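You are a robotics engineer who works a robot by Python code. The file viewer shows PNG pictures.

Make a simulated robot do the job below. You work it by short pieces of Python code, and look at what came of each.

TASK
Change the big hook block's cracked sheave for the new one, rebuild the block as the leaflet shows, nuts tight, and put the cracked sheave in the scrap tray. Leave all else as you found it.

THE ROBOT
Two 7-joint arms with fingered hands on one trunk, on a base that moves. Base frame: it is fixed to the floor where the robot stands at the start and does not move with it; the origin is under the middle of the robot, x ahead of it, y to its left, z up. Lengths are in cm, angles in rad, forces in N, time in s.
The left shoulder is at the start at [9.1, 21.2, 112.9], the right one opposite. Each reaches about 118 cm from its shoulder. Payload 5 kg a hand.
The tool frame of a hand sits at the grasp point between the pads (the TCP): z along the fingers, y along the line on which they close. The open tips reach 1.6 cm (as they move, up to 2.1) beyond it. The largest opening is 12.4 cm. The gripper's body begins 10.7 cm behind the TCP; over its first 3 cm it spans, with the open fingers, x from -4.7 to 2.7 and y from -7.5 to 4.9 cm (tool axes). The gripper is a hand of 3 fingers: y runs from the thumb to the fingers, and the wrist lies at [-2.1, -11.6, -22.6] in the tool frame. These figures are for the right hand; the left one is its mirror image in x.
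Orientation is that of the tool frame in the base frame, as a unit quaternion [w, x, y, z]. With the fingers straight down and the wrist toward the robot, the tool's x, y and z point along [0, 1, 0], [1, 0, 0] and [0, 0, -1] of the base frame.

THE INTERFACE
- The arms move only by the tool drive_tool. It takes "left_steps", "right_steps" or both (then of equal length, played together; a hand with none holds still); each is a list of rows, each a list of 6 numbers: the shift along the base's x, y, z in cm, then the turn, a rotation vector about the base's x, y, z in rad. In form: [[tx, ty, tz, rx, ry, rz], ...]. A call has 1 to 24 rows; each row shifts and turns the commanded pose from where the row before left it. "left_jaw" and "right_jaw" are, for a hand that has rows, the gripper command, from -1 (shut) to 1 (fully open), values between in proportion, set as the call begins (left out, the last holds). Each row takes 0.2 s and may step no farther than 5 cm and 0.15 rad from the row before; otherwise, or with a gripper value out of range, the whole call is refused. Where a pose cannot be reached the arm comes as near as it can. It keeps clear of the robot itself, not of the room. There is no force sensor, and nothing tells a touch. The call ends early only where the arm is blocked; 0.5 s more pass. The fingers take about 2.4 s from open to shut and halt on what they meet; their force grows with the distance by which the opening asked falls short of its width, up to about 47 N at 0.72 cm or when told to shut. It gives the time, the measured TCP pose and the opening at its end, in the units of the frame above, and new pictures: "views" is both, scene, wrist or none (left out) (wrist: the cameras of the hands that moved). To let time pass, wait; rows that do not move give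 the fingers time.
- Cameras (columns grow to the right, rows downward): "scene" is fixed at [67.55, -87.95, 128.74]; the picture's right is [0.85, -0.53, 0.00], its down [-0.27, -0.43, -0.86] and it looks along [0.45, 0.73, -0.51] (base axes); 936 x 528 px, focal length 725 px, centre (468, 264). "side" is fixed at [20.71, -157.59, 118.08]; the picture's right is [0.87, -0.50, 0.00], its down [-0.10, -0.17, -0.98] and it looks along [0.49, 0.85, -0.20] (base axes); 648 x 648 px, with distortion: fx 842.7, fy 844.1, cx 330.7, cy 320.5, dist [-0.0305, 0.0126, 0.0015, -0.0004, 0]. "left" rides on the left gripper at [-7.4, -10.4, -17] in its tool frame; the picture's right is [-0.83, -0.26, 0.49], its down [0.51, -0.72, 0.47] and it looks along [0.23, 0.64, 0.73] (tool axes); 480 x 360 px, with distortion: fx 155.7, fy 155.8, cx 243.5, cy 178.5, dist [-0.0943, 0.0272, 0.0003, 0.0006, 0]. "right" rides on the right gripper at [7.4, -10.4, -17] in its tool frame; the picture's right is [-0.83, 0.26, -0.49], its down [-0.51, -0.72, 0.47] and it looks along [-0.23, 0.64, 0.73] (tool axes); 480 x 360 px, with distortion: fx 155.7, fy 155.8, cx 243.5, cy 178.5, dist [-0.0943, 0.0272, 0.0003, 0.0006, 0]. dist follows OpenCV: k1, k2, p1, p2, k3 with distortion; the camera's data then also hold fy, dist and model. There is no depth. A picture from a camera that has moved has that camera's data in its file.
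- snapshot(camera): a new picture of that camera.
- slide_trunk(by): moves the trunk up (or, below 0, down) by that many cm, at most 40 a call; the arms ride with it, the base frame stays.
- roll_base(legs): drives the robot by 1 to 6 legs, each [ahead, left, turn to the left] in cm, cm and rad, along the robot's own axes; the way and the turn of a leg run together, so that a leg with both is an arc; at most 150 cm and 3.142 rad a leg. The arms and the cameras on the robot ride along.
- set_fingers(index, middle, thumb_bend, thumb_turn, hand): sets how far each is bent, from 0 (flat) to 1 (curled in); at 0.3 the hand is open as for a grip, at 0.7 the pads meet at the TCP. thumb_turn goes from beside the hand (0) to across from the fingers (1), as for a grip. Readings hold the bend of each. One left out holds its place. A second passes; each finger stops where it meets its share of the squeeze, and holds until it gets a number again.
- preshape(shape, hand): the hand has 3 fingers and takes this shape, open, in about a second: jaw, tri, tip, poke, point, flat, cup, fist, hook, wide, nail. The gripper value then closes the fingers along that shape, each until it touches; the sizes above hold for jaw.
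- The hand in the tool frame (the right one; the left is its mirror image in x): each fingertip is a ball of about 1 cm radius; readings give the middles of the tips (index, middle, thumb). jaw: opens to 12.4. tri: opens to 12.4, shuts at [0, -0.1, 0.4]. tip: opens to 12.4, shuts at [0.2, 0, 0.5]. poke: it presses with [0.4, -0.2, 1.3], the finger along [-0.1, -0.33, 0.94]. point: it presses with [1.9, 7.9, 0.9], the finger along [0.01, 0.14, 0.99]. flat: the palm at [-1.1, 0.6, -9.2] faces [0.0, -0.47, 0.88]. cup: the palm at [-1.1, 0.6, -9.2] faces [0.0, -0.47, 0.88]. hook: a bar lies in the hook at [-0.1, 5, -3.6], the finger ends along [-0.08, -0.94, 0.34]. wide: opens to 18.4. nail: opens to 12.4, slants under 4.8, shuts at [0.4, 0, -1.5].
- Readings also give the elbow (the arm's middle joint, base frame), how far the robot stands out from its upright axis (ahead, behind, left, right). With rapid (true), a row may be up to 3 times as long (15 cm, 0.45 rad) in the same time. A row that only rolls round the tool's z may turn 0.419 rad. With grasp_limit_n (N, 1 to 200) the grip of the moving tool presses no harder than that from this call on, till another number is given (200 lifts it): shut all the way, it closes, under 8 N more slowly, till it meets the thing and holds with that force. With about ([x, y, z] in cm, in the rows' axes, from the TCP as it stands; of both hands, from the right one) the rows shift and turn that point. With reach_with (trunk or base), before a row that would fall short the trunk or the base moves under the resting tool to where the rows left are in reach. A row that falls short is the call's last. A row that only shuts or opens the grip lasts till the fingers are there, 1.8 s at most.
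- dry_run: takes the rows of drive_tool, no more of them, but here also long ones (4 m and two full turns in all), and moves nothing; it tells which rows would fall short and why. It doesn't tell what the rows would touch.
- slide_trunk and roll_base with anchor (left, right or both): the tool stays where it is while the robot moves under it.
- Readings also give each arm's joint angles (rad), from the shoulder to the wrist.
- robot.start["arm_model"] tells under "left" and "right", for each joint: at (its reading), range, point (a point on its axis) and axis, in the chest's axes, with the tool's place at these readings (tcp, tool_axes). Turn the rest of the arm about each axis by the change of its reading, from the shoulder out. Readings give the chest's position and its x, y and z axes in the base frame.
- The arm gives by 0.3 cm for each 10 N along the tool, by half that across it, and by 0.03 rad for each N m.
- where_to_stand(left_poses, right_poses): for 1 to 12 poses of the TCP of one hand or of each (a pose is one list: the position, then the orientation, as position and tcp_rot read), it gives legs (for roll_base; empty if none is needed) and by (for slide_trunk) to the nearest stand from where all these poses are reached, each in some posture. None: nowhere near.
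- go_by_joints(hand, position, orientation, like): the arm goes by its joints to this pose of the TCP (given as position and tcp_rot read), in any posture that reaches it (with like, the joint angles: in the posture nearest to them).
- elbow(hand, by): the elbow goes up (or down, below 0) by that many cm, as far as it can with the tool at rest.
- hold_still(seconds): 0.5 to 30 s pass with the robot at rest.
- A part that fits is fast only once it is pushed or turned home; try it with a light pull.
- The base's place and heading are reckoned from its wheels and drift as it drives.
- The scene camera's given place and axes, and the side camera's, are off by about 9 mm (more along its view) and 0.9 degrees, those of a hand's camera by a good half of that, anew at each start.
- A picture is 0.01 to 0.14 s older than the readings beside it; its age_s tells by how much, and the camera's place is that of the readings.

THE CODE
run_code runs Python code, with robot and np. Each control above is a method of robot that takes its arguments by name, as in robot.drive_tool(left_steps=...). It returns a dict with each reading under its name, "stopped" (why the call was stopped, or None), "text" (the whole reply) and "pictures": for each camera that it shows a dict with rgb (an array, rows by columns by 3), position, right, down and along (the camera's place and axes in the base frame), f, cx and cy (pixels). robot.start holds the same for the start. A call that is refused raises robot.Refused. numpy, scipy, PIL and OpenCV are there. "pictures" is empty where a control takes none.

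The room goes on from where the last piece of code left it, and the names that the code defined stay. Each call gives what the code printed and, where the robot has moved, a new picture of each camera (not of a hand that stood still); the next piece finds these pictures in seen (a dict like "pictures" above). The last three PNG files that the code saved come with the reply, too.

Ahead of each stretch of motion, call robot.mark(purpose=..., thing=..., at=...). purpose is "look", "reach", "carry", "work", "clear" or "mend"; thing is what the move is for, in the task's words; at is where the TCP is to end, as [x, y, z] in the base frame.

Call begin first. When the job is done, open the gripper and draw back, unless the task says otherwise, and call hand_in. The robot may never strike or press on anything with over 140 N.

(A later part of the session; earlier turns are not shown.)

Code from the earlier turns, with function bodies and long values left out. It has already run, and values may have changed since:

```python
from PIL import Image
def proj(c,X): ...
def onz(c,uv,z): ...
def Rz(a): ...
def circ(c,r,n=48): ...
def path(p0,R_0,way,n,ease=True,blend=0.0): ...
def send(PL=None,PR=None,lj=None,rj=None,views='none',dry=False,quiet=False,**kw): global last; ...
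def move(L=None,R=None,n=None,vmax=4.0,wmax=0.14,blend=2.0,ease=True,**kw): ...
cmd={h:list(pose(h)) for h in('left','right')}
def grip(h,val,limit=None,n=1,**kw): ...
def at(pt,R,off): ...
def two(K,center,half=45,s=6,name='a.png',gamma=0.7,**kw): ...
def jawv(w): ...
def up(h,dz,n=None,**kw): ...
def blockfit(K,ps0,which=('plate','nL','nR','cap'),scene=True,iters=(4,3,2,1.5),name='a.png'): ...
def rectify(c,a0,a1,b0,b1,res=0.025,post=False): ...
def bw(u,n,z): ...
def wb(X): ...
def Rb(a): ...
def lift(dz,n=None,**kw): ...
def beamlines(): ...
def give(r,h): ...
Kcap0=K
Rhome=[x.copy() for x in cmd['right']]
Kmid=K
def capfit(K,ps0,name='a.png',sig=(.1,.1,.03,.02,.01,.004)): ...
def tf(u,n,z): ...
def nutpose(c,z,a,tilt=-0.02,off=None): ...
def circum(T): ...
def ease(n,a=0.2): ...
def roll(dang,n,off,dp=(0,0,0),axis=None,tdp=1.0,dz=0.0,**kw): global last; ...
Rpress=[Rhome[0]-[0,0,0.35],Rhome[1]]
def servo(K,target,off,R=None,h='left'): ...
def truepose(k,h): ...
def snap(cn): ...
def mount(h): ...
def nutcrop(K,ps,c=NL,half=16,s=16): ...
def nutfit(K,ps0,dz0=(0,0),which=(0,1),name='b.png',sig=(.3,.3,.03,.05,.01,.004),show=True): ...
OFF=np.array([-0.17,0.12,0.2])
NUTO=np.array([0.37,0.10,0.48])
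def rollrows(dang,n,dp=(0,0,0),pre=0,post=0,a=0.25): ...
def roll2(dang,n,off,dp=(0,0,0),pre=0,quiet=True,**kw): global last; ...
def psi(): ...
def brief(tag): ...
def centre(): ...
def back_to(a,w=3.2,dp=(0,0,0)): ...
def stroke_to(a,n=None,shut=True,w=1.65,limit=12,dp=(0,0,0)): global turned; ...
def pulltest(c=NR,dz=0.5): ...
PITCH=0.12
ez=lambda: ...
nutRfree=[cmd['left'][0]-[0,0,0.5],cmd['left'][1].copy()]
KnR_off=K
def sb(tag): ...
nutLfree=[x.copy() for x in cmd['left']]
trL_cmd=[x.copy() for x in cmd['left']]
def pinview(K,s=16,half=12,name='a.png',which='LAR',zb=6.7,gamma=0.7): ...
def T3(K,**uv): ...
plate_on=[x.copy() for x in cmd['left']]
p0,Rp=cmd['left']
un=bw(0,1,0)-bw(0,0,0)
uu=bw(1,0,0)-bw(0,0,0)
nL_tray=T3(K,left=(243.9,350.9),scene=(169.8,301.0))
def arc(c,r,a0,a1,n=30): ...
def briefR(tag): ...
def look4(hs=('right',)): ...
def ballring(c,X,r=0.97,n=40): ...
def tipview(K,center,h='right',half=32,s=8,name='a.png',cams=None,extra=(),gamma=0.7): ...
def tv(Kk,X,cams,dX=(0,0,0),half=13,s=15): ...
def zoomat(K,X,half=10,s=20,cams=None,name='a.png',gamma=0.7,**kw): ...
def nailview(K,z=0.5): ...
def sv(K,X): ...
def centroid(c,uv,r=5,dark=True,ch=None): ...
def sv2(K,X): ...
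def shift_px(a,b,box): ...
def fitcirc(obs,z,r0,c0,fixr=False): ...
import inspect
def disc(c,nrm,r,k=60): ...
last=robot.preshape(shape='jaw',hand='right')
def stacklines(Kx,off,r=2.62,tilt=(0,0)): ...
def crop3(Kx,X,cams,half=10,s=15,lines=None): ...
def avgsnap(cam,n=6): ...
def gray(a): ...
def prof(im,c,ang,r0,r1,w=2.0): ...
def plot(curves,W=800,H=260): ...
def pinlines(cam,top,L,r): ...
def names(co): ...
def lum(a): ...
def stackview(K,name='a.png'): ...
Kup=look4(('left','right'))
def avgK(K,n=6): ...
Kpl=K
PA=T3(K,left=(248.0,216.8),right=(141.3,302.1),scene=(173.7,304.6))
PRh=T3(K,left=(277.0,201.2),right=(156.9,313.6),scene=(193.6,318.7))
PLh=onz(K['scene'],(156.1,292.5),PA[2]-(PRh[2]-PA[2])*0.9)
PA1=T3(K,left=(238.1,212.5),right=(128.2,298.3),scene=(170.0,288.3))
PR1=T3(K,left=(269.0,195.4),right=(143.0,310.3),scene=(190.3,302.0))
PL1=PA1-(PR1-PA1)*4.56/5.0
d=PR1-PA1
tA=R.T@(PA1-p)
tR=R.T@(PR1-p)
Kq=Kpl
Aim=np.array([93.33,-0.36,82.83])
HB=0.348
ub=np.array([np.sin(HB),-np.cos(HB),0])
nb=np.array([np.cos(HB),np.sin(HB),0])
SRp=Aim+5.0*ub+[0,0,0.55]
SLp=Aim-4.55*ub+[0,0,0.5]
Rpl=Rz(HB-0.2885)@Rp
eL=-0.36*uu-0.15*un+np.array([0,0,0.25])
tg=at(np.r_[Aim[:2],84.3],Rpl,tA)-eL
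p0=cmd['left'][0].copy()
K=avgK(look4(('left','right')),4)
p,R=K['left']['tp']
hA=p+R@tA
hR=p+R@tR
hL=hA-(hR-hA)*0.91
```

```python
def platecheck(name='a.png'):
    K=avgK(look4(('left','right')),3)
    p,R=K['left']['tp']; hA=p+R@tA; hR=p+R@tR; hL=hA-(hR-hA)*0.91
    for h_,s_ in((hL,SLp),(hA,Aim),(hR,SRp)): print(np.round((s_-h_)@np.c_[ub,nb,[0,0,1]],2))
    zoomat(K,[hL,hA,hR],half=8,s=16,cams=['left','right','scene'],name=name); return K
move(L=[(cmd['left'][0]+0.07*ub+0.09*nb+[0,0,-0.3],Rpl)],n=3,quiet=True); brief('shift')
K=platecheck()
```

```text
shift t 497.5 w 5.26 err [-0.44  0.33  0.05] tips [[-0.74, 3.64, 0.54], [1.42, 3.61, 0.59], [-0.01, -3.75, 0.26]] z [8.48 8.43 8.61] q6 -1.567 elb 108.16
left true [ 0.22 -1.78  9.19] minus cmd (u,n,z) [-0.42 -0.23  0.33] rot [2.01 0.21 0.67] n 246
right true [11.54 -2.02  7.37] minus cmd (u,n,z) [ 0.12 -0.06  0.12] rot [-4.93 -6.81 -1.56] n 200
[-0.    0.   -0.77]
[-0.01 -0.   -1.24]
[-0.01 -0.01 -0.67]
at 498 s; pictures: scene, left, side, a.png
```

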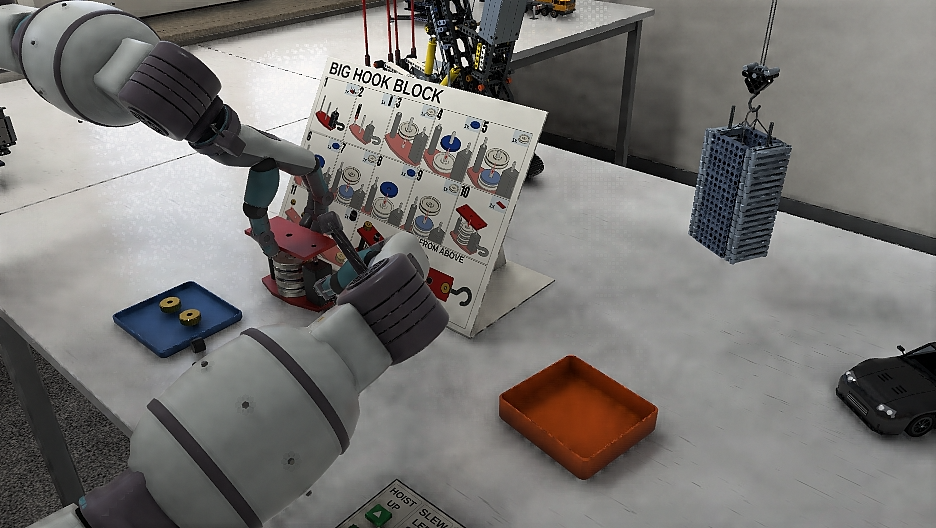

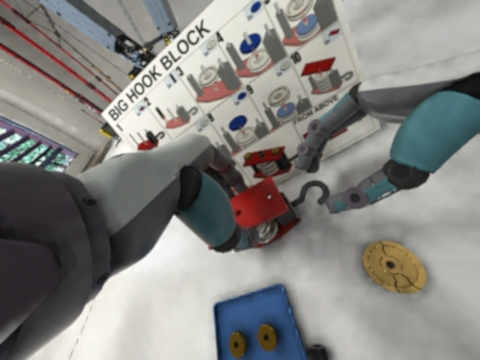

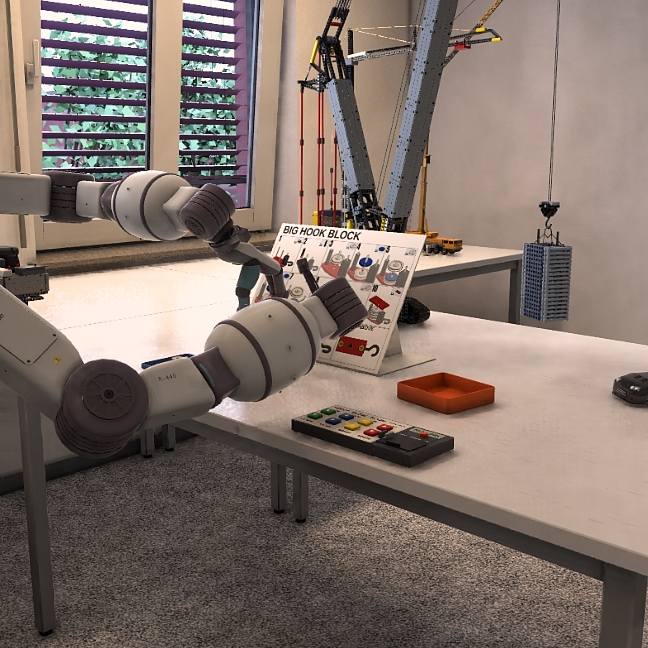

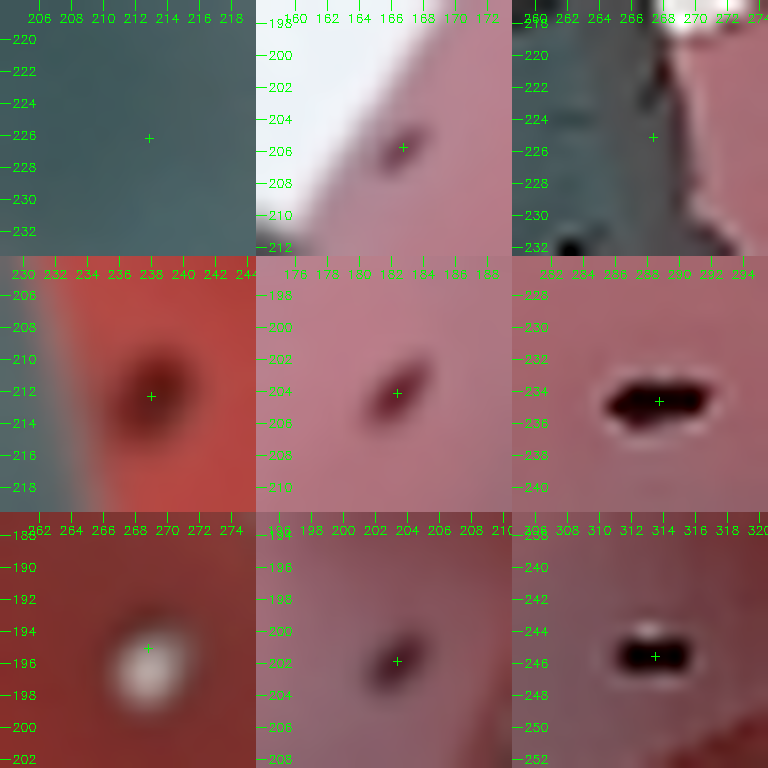

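```python
up('left',-0.55,n=4,quiet=True); brief('d1')
if last['left_position'][2]-cmd['left'][0][2]<0.33:
    up('left',-0.55,n=3,quiet=True); brief('d2')
K=platecheck()
```

```text
d1 t 498.7 w 5.26 err [-0.34  0.33  0.17] tips [[-0.74, 3.64, 0.54], [1.42, 3.61, 0.59], [-0.01, -3.75, 0.26]] z [8.05 8.01 8.18] q6 -1.562 elb 107.78
d2 t 499.7 w 5.26 err [-0.26  0.35  0.17] tips [[-0.86, 3.51, 0.53], [1.42, 3.61, 0.59], [-0.01, -3.75, 0.26]] z [7.51 7.46 7.63] q6 -1.559 elb 107.45
left true [ 0.21 -1.76  8.03] minus cmd (u,n,z) [-0.43 -0.2   0.26] rot [ 2.18 -0.67  1.03] n 257
right true [11.54 -2.02  7.36] minus cmd (u,n,z) [ 0.12 -0.06  0.12] rot [-4.74 -6.93 -1.34] n 200
[ 0.   -0.02  0.4 ]
[-0.   -0.03 -0.08]
[-0.01 -0.04  0.49]
at 500 s; pictures: scene, left, side, a.png
```

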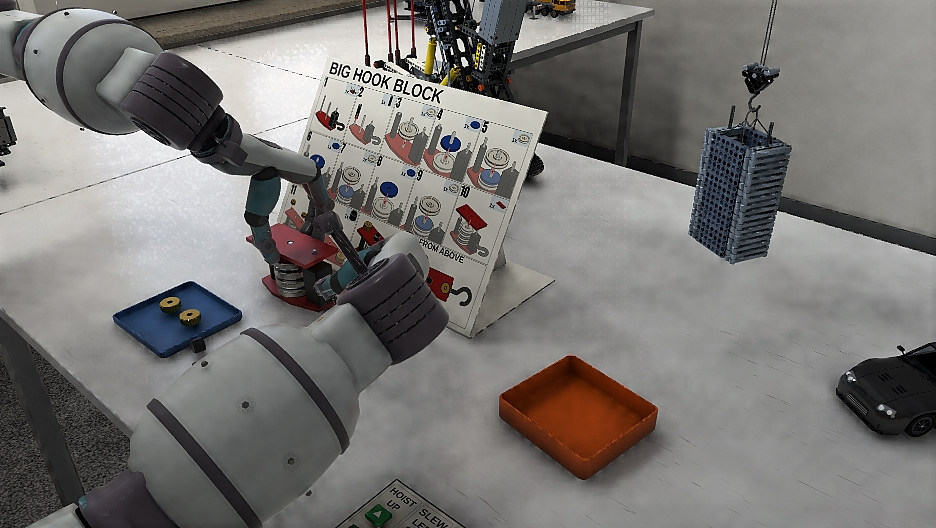

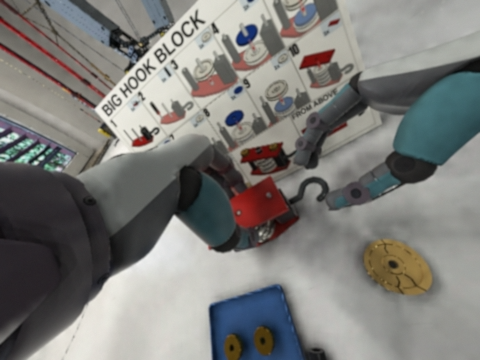

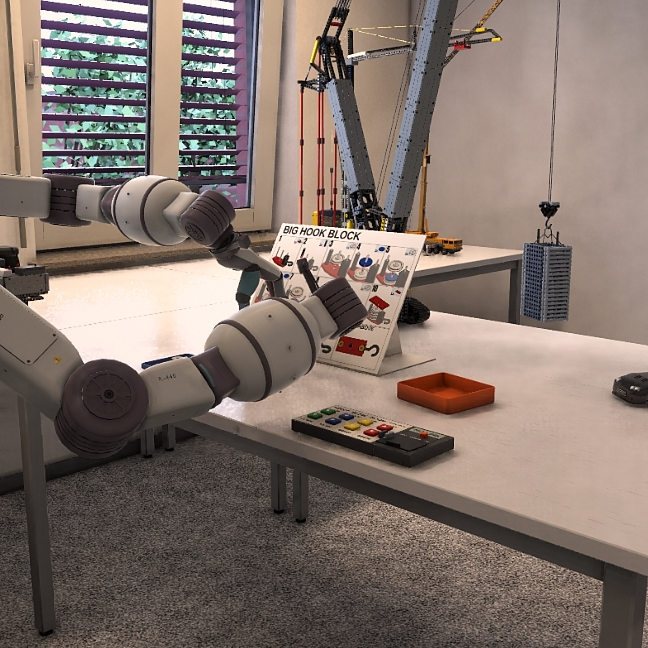

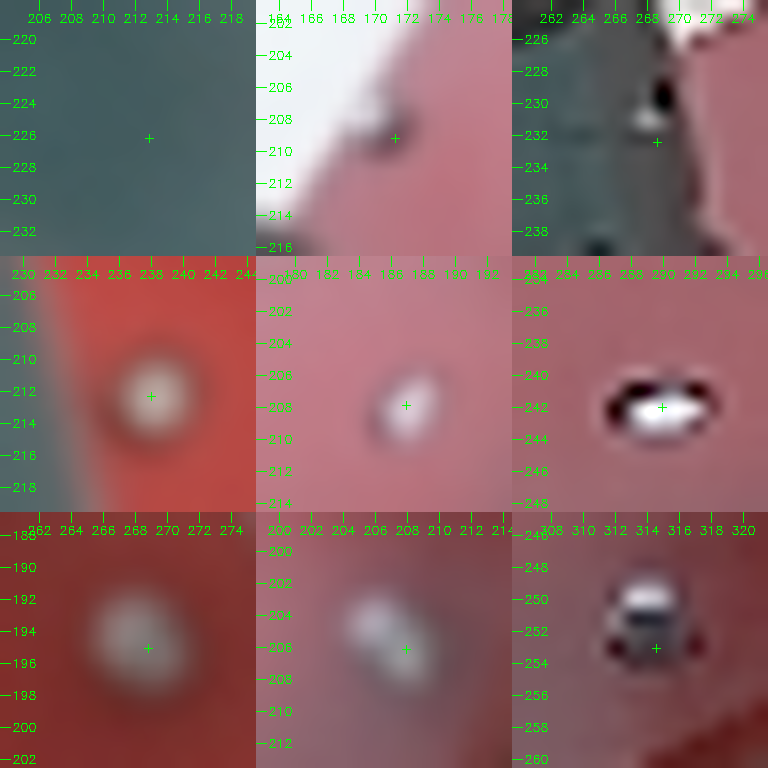

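```python
up('left',-1.15,n=5,quiet=True); brief('seat'); print(cmd['left'][0])
K=platecheck('b.png')
zoomat(K,[Aim-[0,0,1.5]],half=40,s=6,cams=['left','right','scene'],name='a.png')
zoomat(K,[np.array([78.49,-1.01,76.8]),np.array([77.06,3.43,76.8])],half=14,s=12,cams=['left','right','scene'],name='c.png')
```

```text
seat t 501.0 w 5.26 err [-0.37  0.33  0.2 ] tips [[-0.86, 3.51, 0.53], [1.42, 3.61, 0.59], [-0.01, -3.75, 0.26]] z [6.39 6.34 6.51] q6 -1.548 elb 106.77
[93.86 -1.32 81.77]
left true [ 0.2  -1.71  6.9 ] minus cmd (u,n,z) [-0.44 -0.16  0.29] rot [ 1.93 -0.34  1.09] n 261
right true [11.54 -2.02  7.37] minus cmd (u,n,z) [ 0.12 -0.06  0.12] rot [-4.84 -7.   -1.66] n 201
[ 0.01 -0.07  1.53]
[ 0.   -0.08  1.05]
[-0.   -0.09  1.62]
at 501 s; pictures: scene, left, side, b.png, a.png, c.png
```

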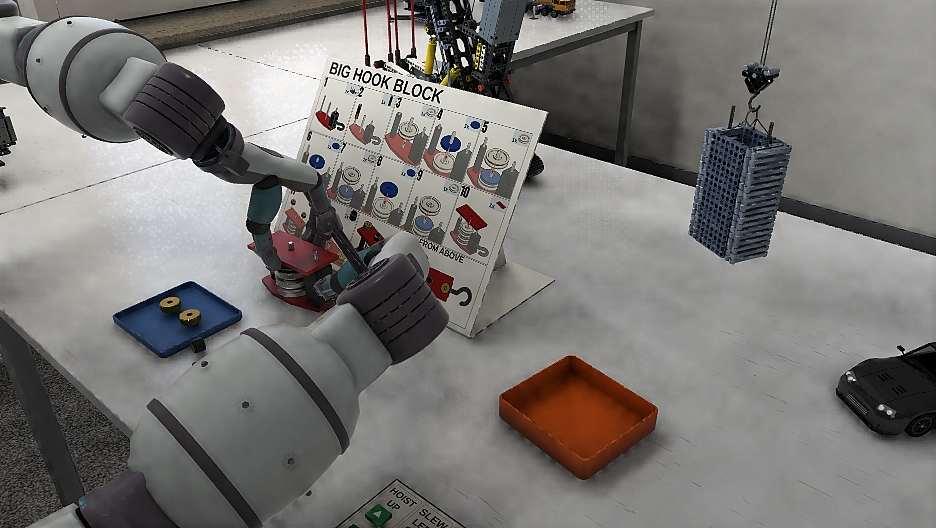

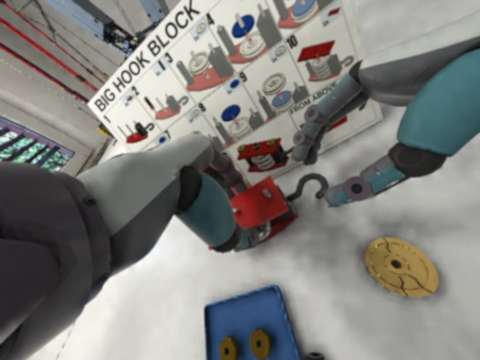

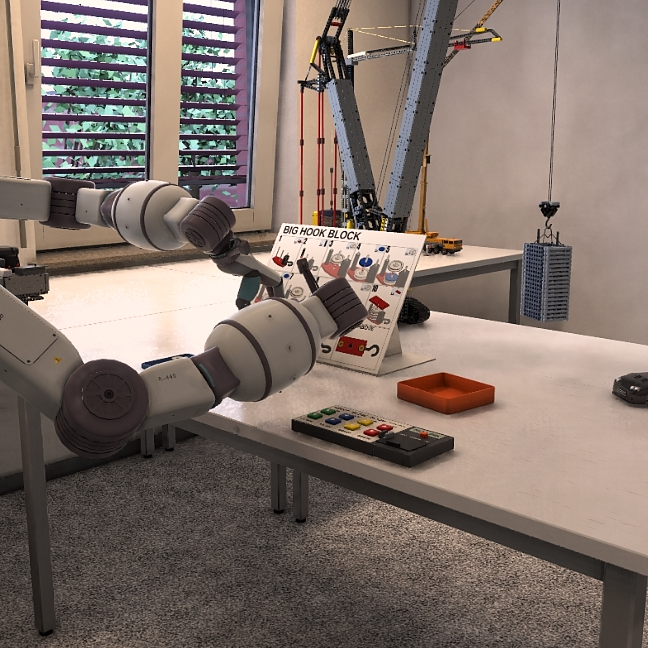

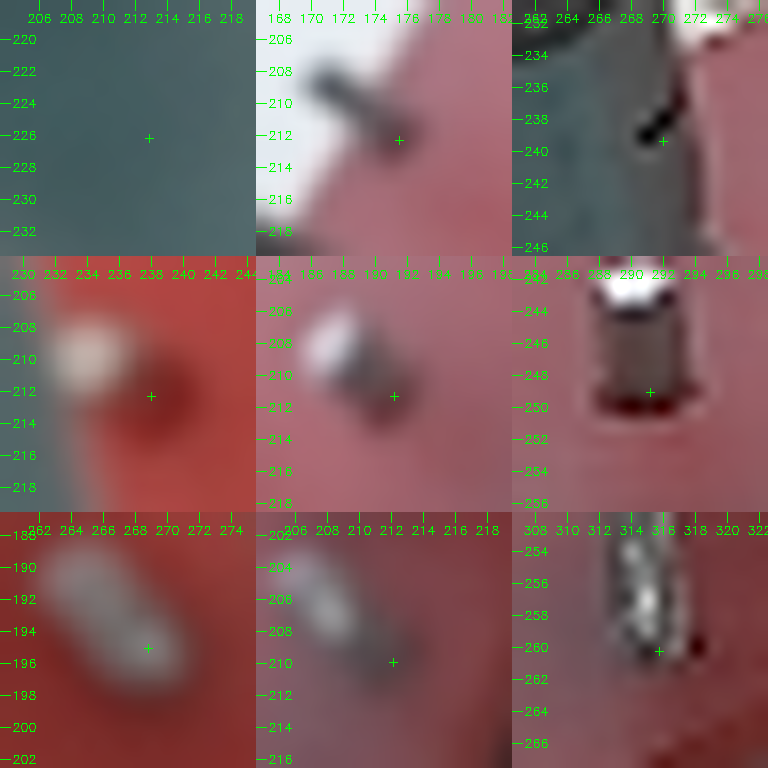

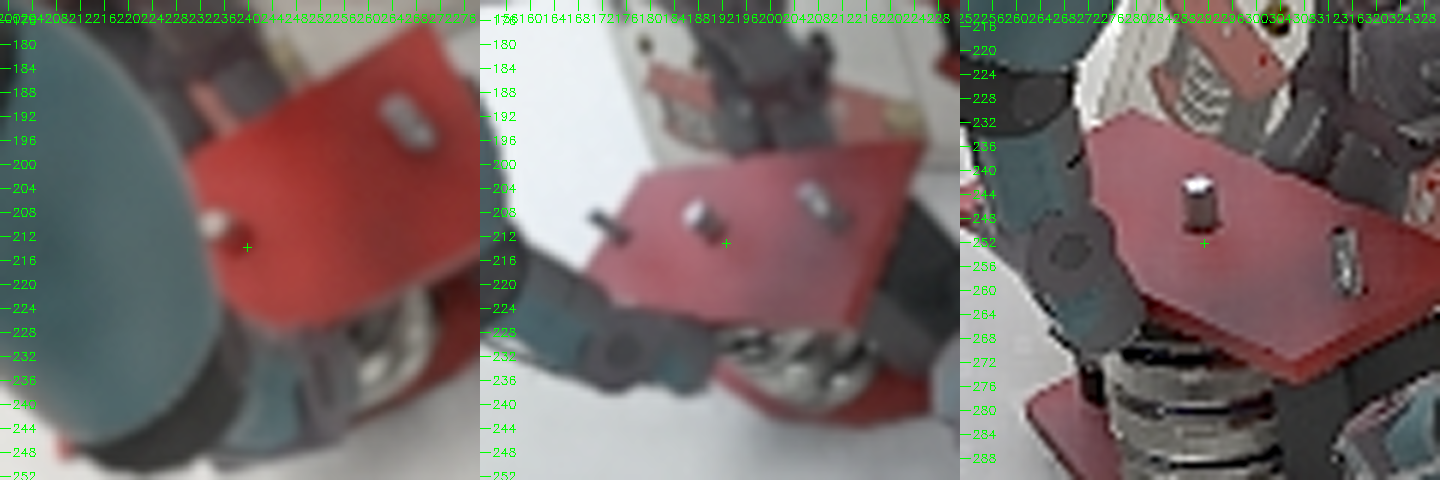

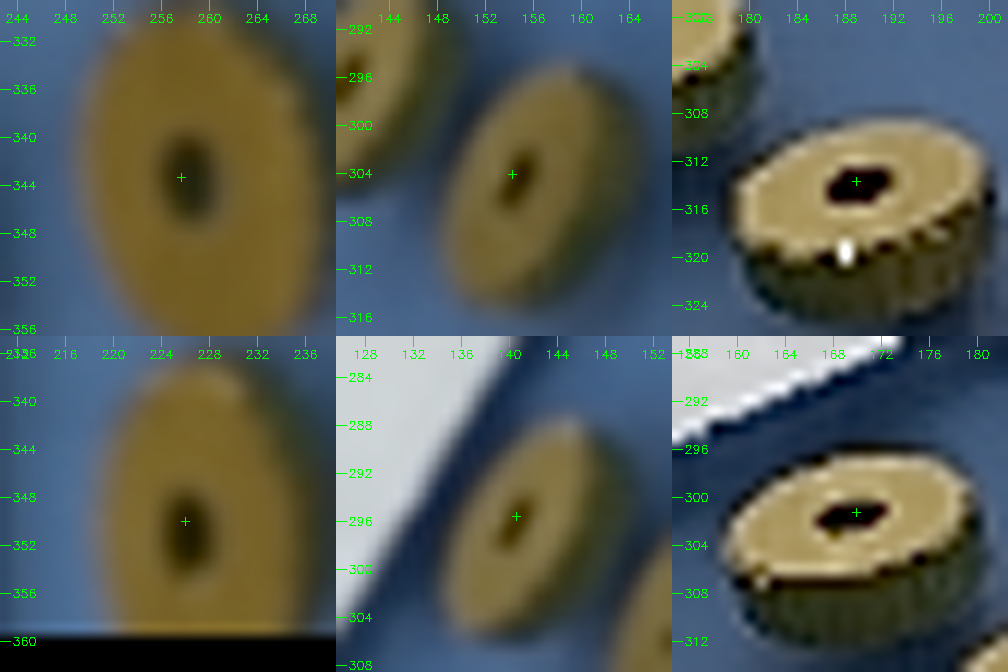

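```python
nR=T3(K,left=(258.3,343.7),right=(154.7,304.1),scene=(189.1,314.0)); nL=T3(K,left=(226.2,351.0),right=(140.3,296.1),scene=(169.4,301.5))
robot.mark(purpose='clear',thing='top plate',at=[float(v) for v in cmd['left'][0]+[0,0,3.8]])
grip('left',jawv(6.9),quiet=True); brief('open')
up('left',3.8,n=4,quiet=True)
Kup=avgK(look4(('left','right')),3)
zoomat(Kup,[SLp,Aim,SRp],half=8,s=16,cams=['left','right','scene'],name='b.png')
Rn=trL_cmd[1]
tgN=np.r_[nR[:2]+(trL_cmd[0][:2]-np.array(nL_tray)[:2]),76.8]
hd=HB-np.arctan2(un[1],un[0]); Rh=Rz(hd)@Rpress[1]
beamc=Aim+5.42*ub+0.07*nb; beamc[2]=Rhome[0][2]
print(tgN,wb(beamc),hd)
p0=cmd['left'][0].copy()
PL=path(*cmd['left'],[(np.r_[0.55*p0[:2]+0.45*tgN[:2],85.6],Rz(-0.35)@Rp),(tgN+[0,0,5.5],Rn),(tgN+[0,0,2.2],Rn)],14,True,2.0)
PR=path(*cmd['right'],[(beamc-3.0*Rh[:,2],Rh),(beamc,Rh)],14,True,2.0)
send(PL,PR,dry=True)
```

```text
[78.5  -1.08 76.78] blk [ -3.76 -14.97   1.57] [[-0.1, -0.5], [-0.2, 0.3], [0.0, 0.0]]
[76.98  3.39 76.8 ] blk [ -8.48 -15.17   1.55] [[-0.0, -0.1], [-0.0, 0.1], [0.0, -0.0]]
open t 502.3 w 6.76 err [-0.38  0.33  0.2 ] tips [[-0.75, 4.38, 0.51], [1.53, 4.4, 0.51], [0.03, -4.48, 0.39]] z [6.43 6.43 6.36] q6 -1.55 elb 106.88
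left true [ 0.28 -1.81 10.76] minus cmd (u,n,z) [-0.36 -0.25  0.34] rot [ 1.04 -1.42  1.22] n 234
right true [11.53 -2.03  7.37] minus cmd (u,n,z) [ 0.12 -0.07  0.13] rot [-4.71 -7.08 -1.64] n 194
[78.28 -1.67 76.8 ] [ 5.09 -0.12  3.56] 0.06398435266884445
every row is in reach
left fingertips at the last pose, as now bent (base frame): [[81.5, -4.0, 78.8], [82.6, -1.9, 78.8], [73.9, 0.7, 78.7]]
right fingertips at the last pose, as now bent (base frame): [[98.0, -3.6, 79.2], [98.4, -4.8, 77.1], [91.6, -6.4, 78.5]]
at 504 s; pictures: scene, left, side, b.png
```

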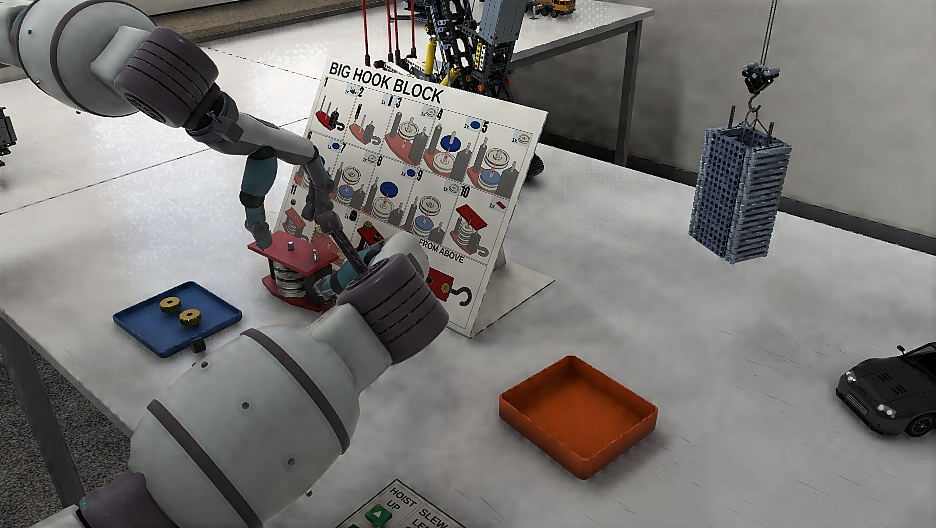

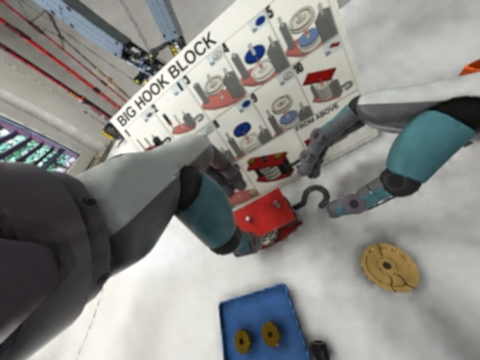

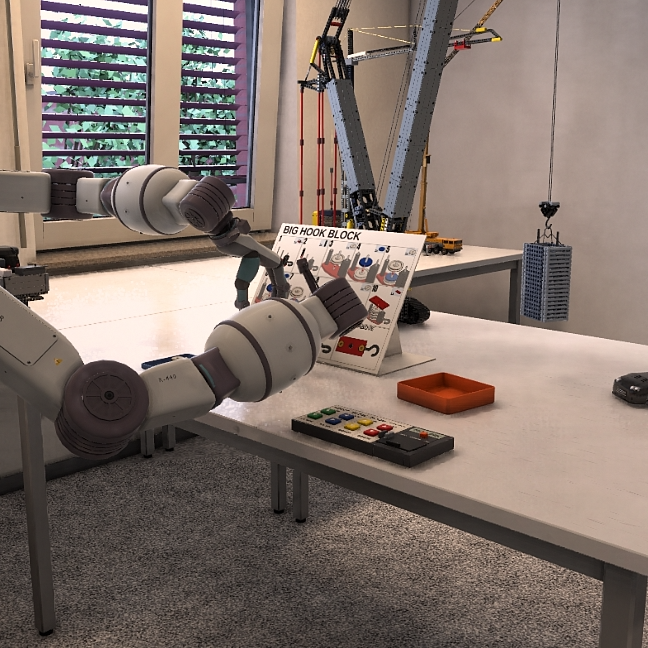

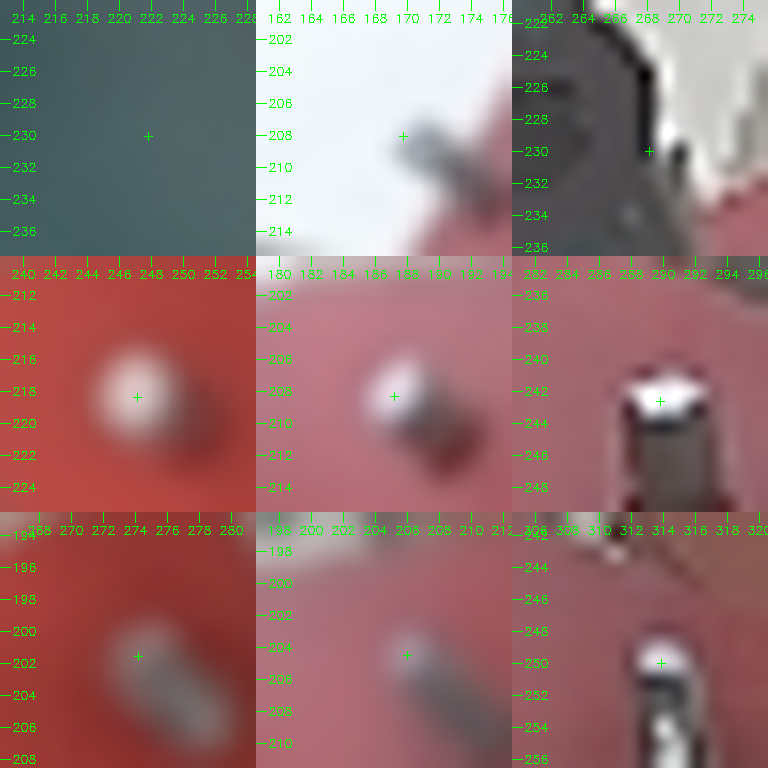

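```python
beamc[2]=78.48
PR=path(*cmd['right'],[(beamc-3.2*Rh[:,2],Rh),(beamc,Rh)],14,True,1.5)
robot.mark(purpose='reach',thing='nut',at=[float(v) for v in tgN])
send(PL,PR,lj=jawv(3.4),quiet=True); brief('L'); briefR('R')
K=avgK(look4(('left','right')),3)
p,R=K['left']['tp']; print('nut in tool',R.T@(nR-p))
zoomat(K,[Aim-[0,0,2.5]+3*ub],half=48,s=5,cams=['left','right','scene'],name='a.png')
zoomat(K,[nR,Aim,SRp],half=12,s=12,cams=['left','right','scene'],name='b.png')
```

```text
L t 506.8 w 3.55 err [-0.52  0.38  0.23] tips [[-0.76, 2.78, 0.48], [1.53, 2.6, 0.49], [0.02, -2.88, 0.34]] z [3.63 3.6  3.58] q6 -1.126 elb 105.94
R t 506.8 w 4.84 err [-0.08 -0.16  0.12] tips [[0.88, 3.36, 0.53], [-1.58, 3.37, 0.46], [-0.04, -3.5, 0.39]] z [79.1  77.01 78.36] q [1.253, 0.435, -0.443, 1.356, -1.599, 1.082, -2.915] elb [48.82, -39.95, 79.89] Lw 3.55
left true [ -4.23 -16.73   4.09] minus cmd (u,n,z) [-0.51 -0.21  0.24] rot [-0.5  -8.71  5.82] n 123
right true [ 5.12 -1.45  3.44] minus cmd (u,n,z) [0.14 0.03 0.11] rot [-4.3  -7.52 -1.2 ] n 286
nut in tool [0.41 0.39 2.47]
at 507 s; pictures: scene, right, left, side, a.png, b.png
```

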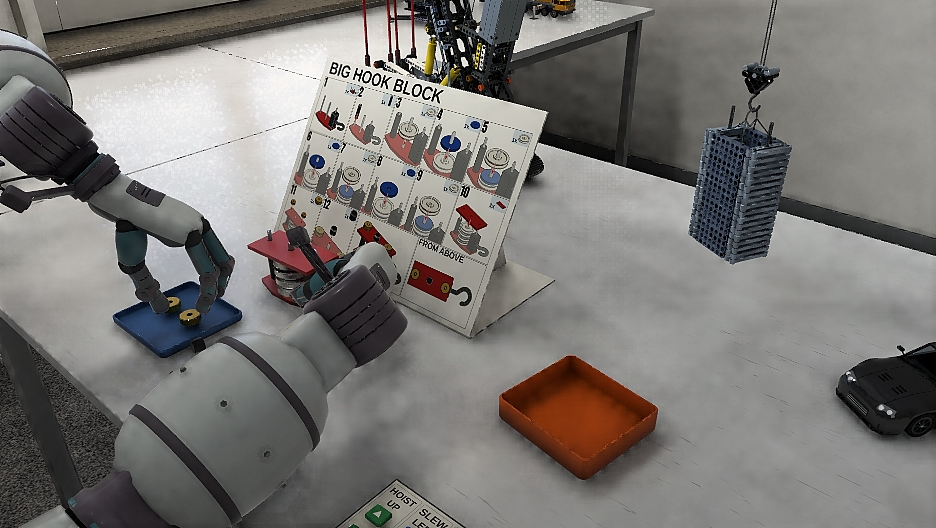

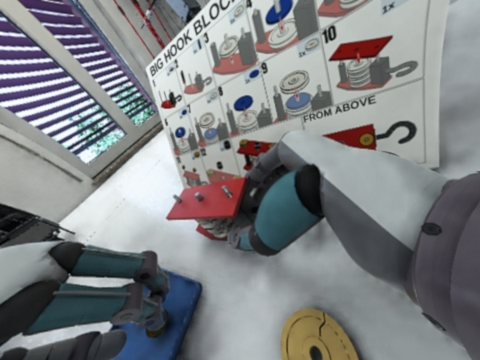

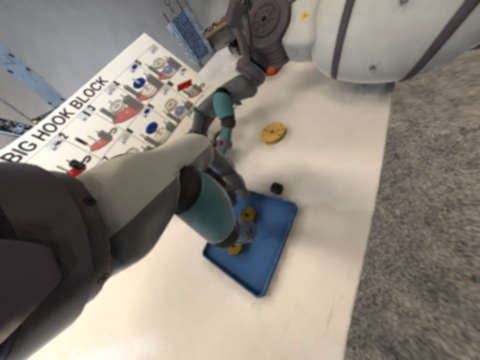

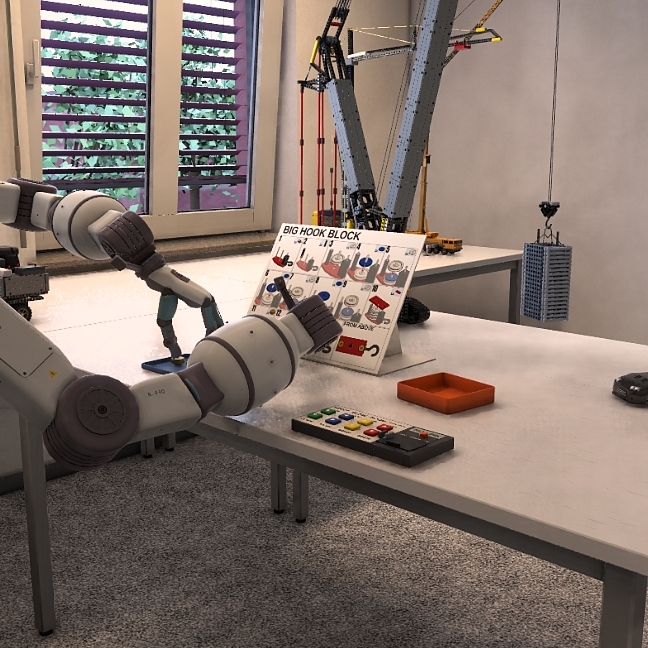

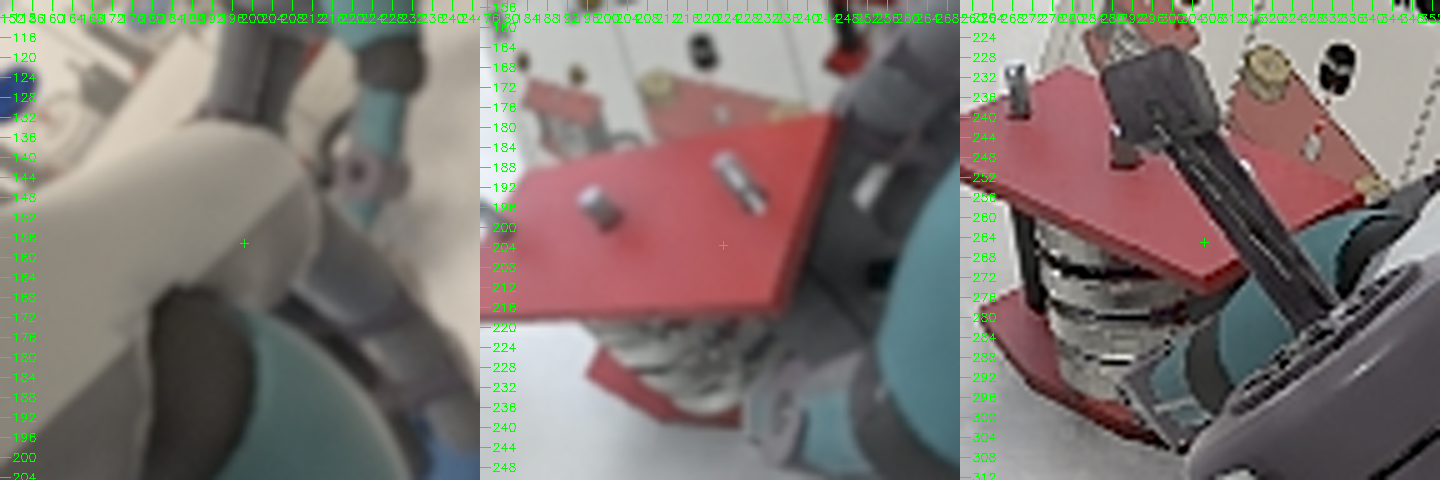

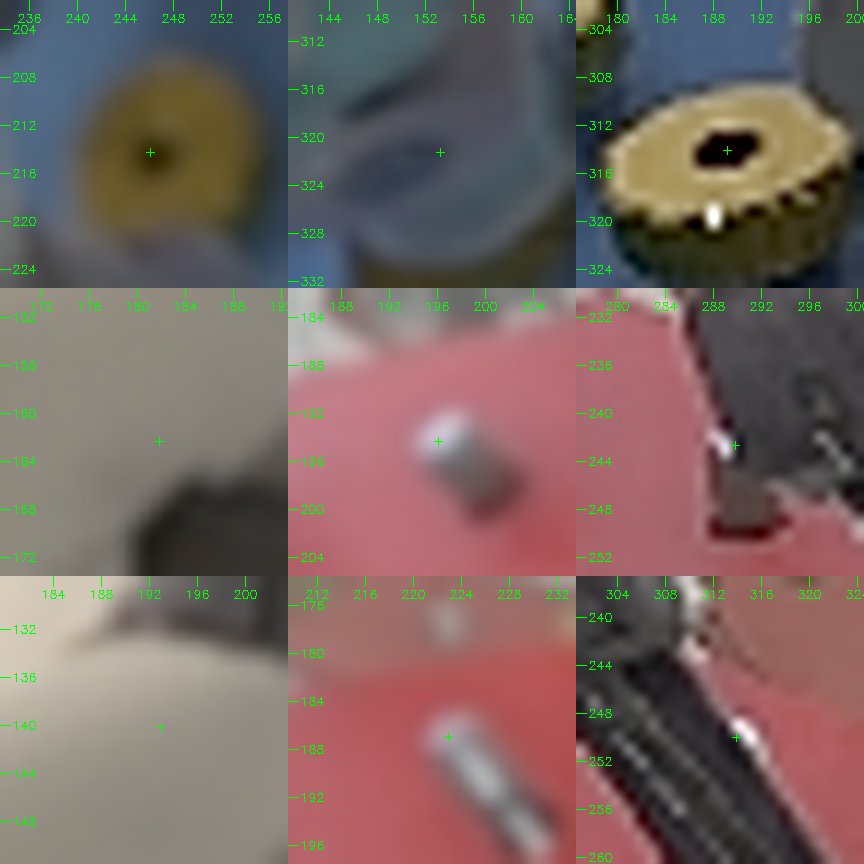

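```python
robot.mark(purpose='work',thing='big hook block (steady it)',at=[float(v) for v in beamc])
move(R=[(beamc-0.05*nb,Rh)],n=1,rj=-1,grasp_limit_n=28,quiet=True)
grip('right',-1,limit=28,quiet=True); briefR('hold')
up('right',-0.17,n=1,quiet=True); briefR('press')
robot.mark(purpose='reach',thing='nut',at=[float(v) for v in tgN])
p=cmd['left'][0]+Rn@np.array([0.03,0.33,0]); p[2]=76.82
move(L=[(p+[0,0,1.2],Rn),(p,Rn)],n=6,blend=0.6,quiet=True); brief('down')
K=avgK(look4(('left','right')),3)
p,R=K['left']['tp']; print('nut in tool',R.T@(nR-p))
zoomat(K,[nR,Aim,SRp],half=12,s=12,cams=['left','right','scene'],name='b.png')
```

```text
hold t 509.0 w 2.43 err [-0.29 -0.14  0.09] tips [[0.86, 2.12, 0.53], [-1.46, 2.3, 0.54], [-0.04, -2.16, 0.32]] z [79.05 77.04 78.37] q [1.25, 0.436, -0.443, 1.361, -1.599, 1.08, -2.911] elb [48.18, -39.87, 79.66] Lw 3.55
press t 509.4 w 2.41 err [-0.29 -0.15  0.24] tips [[0.86, 2.12, 0.53], [-1.46, 2.3, 0.54], [-0.04, -2.16, 0.32]] z [79.03 77.02 78.35] q [1.25, 0.436, -0.443, 1.361, -1.599, 1.079, -2.913] elb [48.18, -39.87, 79.66] Lw 3.55
down t 510.8 w 3.55 err [-0.4   0.33  0.23] tips [[-0.76, 2.78, 0.48], [1.53, 2.6, 0.49], [0.02, -2.88, 0.34]] z [1.46 1.42 1.41] q6 -1.108 elb 104.7
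left true [ -3.95 -16.42   2.  ] minus cmd (u,n,z) [-0.44 -0.16  0.33] rot [-0.46 -7.83  5.53] n 149
right true [ 5.18 -1.64  3.37] minus cmd (u,n,z) [ 0.2  -0.12  0.21] rot [-3.52 -7.67 -1.35] n 274
nut in tool [0.39 0.02 0.37]
at 511 s; pictures: scene, right, left, side, b.png
```

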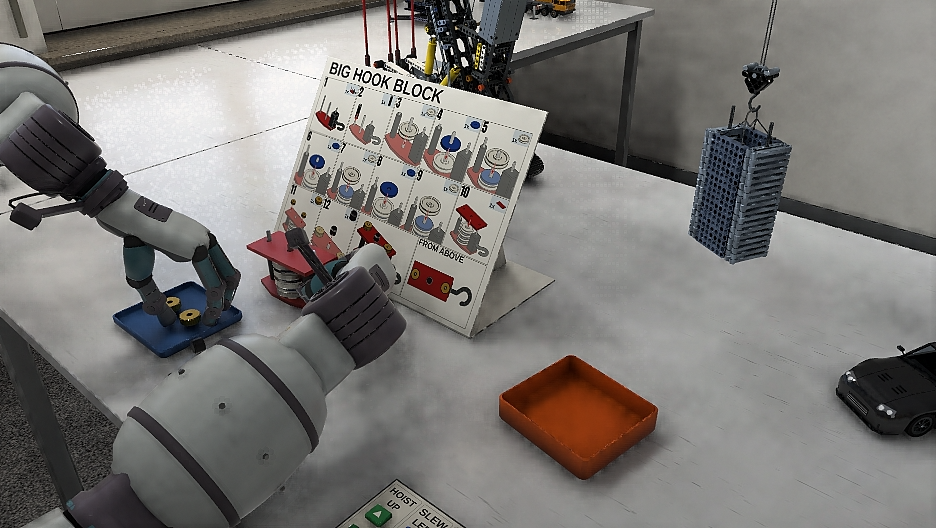

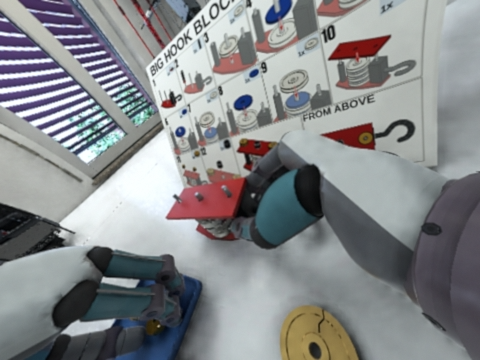

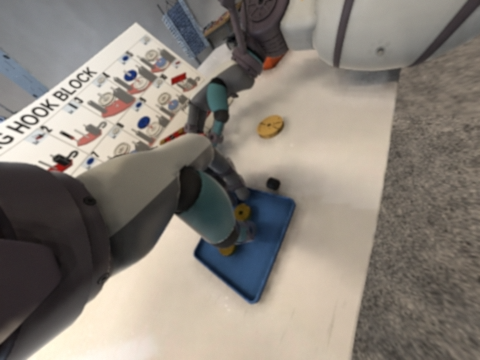

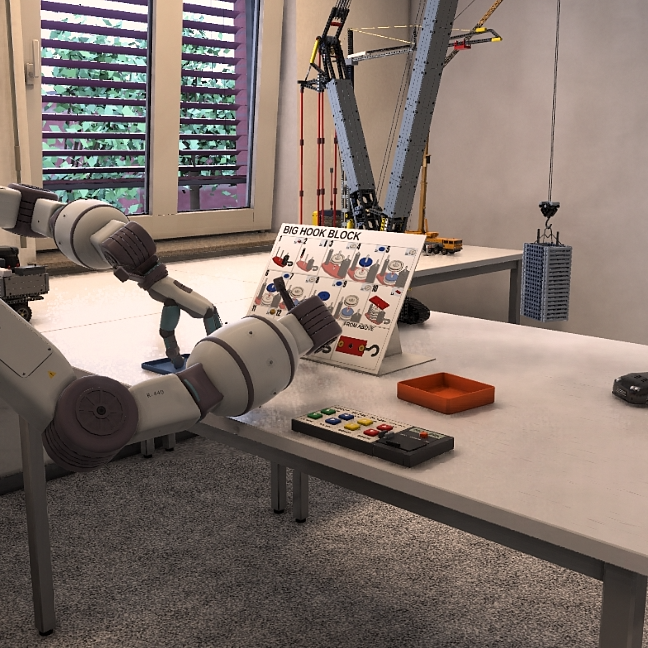

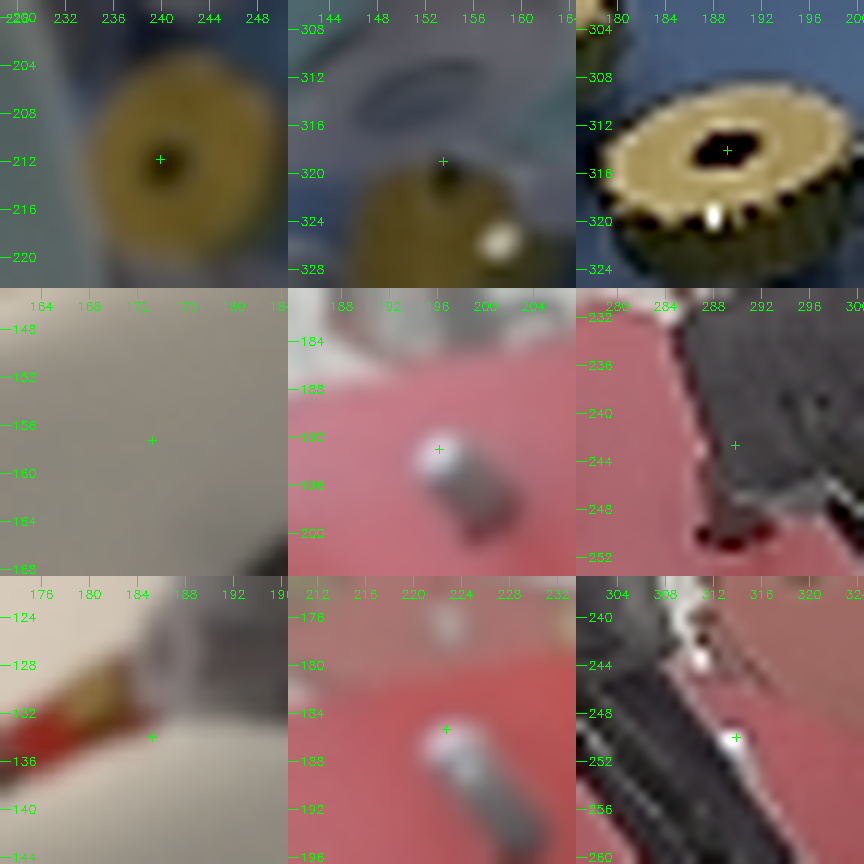

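```python
up('left',-0.13,n=1,quiet=True); brief('down')
grip('left',jawv(1.65),limit=12,quiet=True); brief('grip')
robot.mark(purpose='carry',thing='nut',at=[float(v) for v in SRp+[0.1,-0.5,0.2]])
up('left',2.5,n=4,quiet=True); brief('lift')
K=avgK(look4(('left','right')),3)
p,R=K['left']['tp']
zoomat(K,[p+R@np.array([0.37,0.1,0.2])],half=14,s=16,cams=['left','right','scene'],name='b.png')
```

```text
down t 511.2 w 3.55 err [-0.42  0.34  0.34] tips [[-0.76, 2.78, 0.48], [1.53, 2.6, 0.49], [0.02, -2.88, 0.34]] z [1.43 1.39 1.39] q6 -1.108 elb 104.48
grip t 512.7 w 2.04 err [-0.43  0.28  0.35] tips [[-0.85, 1.62, 0.4], [1.67, 1.77, 0.4], [-0.04, -1.93, 0.29]] z [1.49 1.47 1.48] q6 -1.108 elb 104.48
lift t 513.8 w 1.97 err [-0.28  0.28  0.26] tips [[-0.85, 1.62, 0.4], [1.61, 1.79, 0.51], [-0.04, -1.93, 0.29]] z [3.9  3.77 3.89] q6 -1.124 elb 105.95
left true [ -3.89 -16.44   4.31] minus cmd (u,n,z) [-0.39 -0.19  0.27] rot [-1.48 -8.26  6.3 ] n 126
right true [ 5.17 -1.64  3.37] minus cmd (u,n,z) [ 0.19 -0.12  0.21] rot [-2.85 -9.39 -0.88] n 271
at 514 s; pictures: scene, left, side, b.png
```

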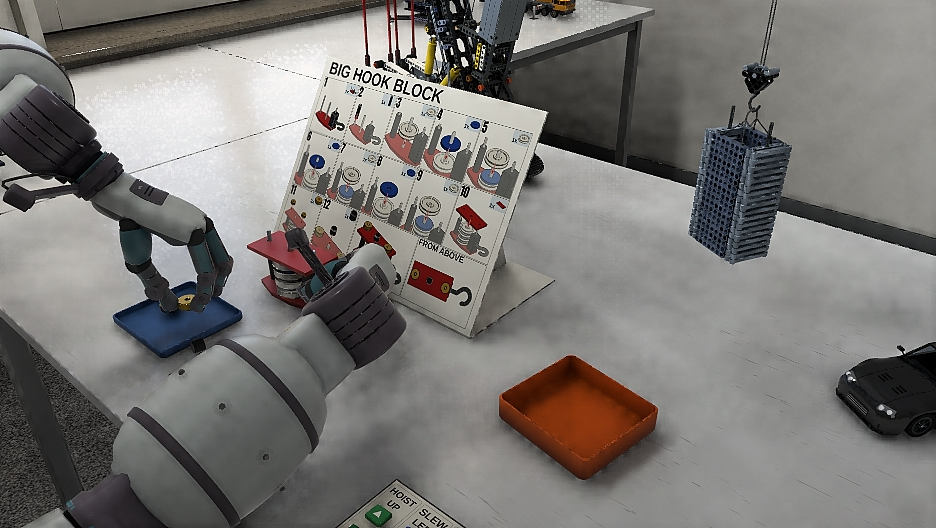

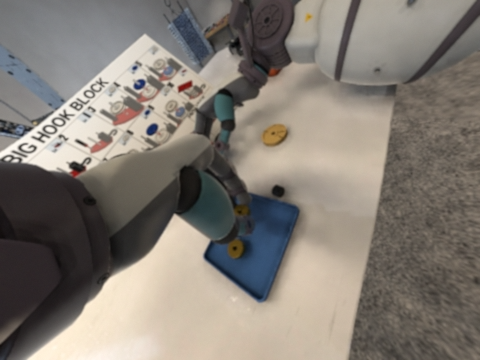

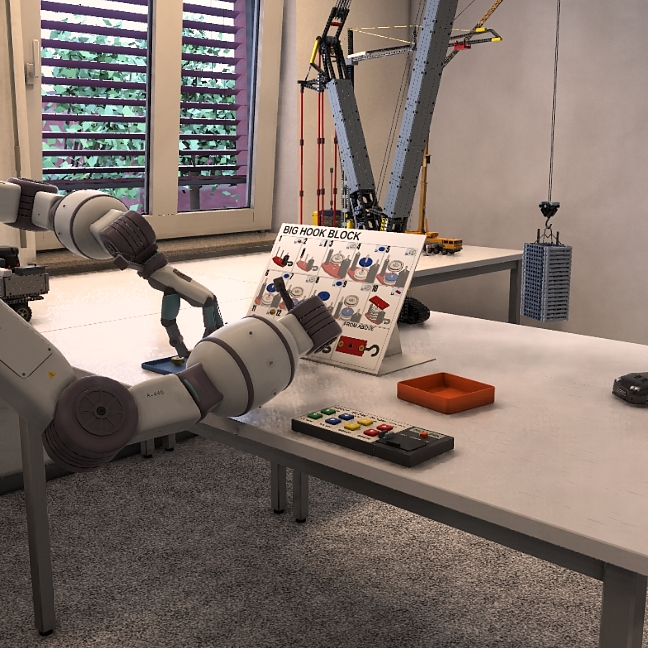

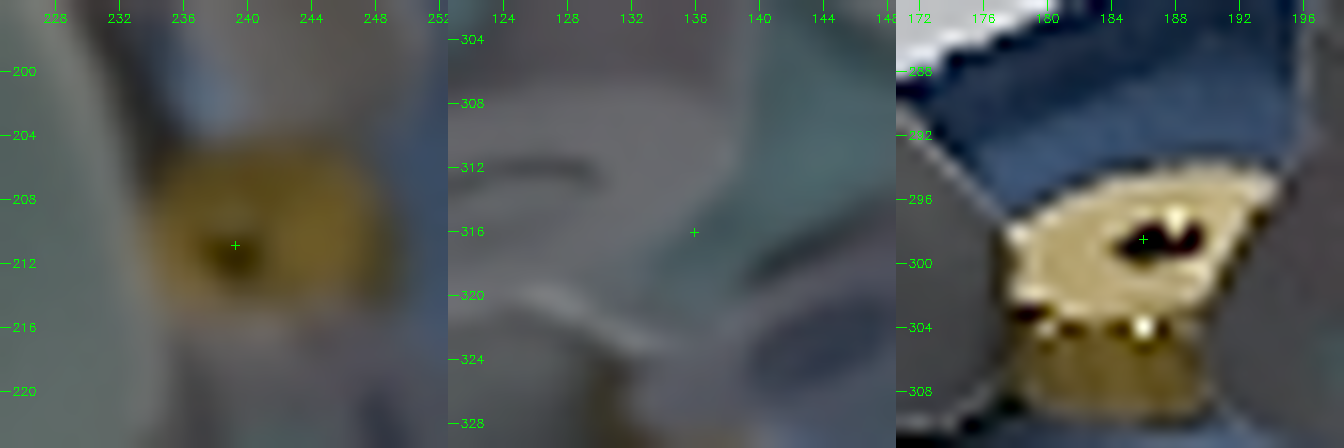

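```python
Hn=T3(K,left=(239.0,211.3),scene=(187.0,298.5)); p,R=K['left']['tp']; tN=R.T@(Hn-p); print('tool',tN)
ln=[circ(Hn,1.27),circ(Hn-[0,0,0.8],1.27),circ(Hn,0.3)]
a=two({k:K[k] for k in('left','scene')},Hn,half=14,s=14,name=None,gamma=0.6,lines=ln)
pr,Rr=KnR_off['left']['tp']
b=two({k:KnR_off[k] for k in('left','right')},pr+Rr@tN,half=14,s=14,name=None,gamma=0.6,pts=(pr+Rr@tN)[None])
Image.fromarray(np.hstack([a,b])).save('a.png')
zoomat(K,[SLp,Aim,SRp],half=8,s=16,cams=['right','scene'],name='b.png')
for nm,c in(('nutRfree',nutRfree),('nutLfree',nutLfree)): print(nm,c[0],wb(c[0]+c[1]@np.array(NUTO)))
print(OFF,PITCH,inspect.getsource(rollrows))
```

```text
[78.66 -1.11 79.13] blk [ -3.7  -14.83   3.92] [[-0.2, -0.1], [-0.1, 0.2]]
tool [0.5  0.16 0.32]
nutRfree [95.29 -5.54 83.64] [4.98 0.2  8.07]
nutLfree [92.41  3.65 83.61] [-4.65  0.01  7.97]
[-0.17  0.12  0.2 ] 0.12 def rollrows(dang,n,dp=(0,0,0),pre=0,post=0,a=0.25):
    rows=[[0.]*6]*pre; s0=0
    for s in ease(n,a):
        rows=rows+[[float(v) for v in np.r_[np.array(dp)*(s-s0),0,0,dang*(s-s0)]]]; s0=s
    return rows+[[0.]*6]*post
at 514 s; pictures: a.png, b.png
```

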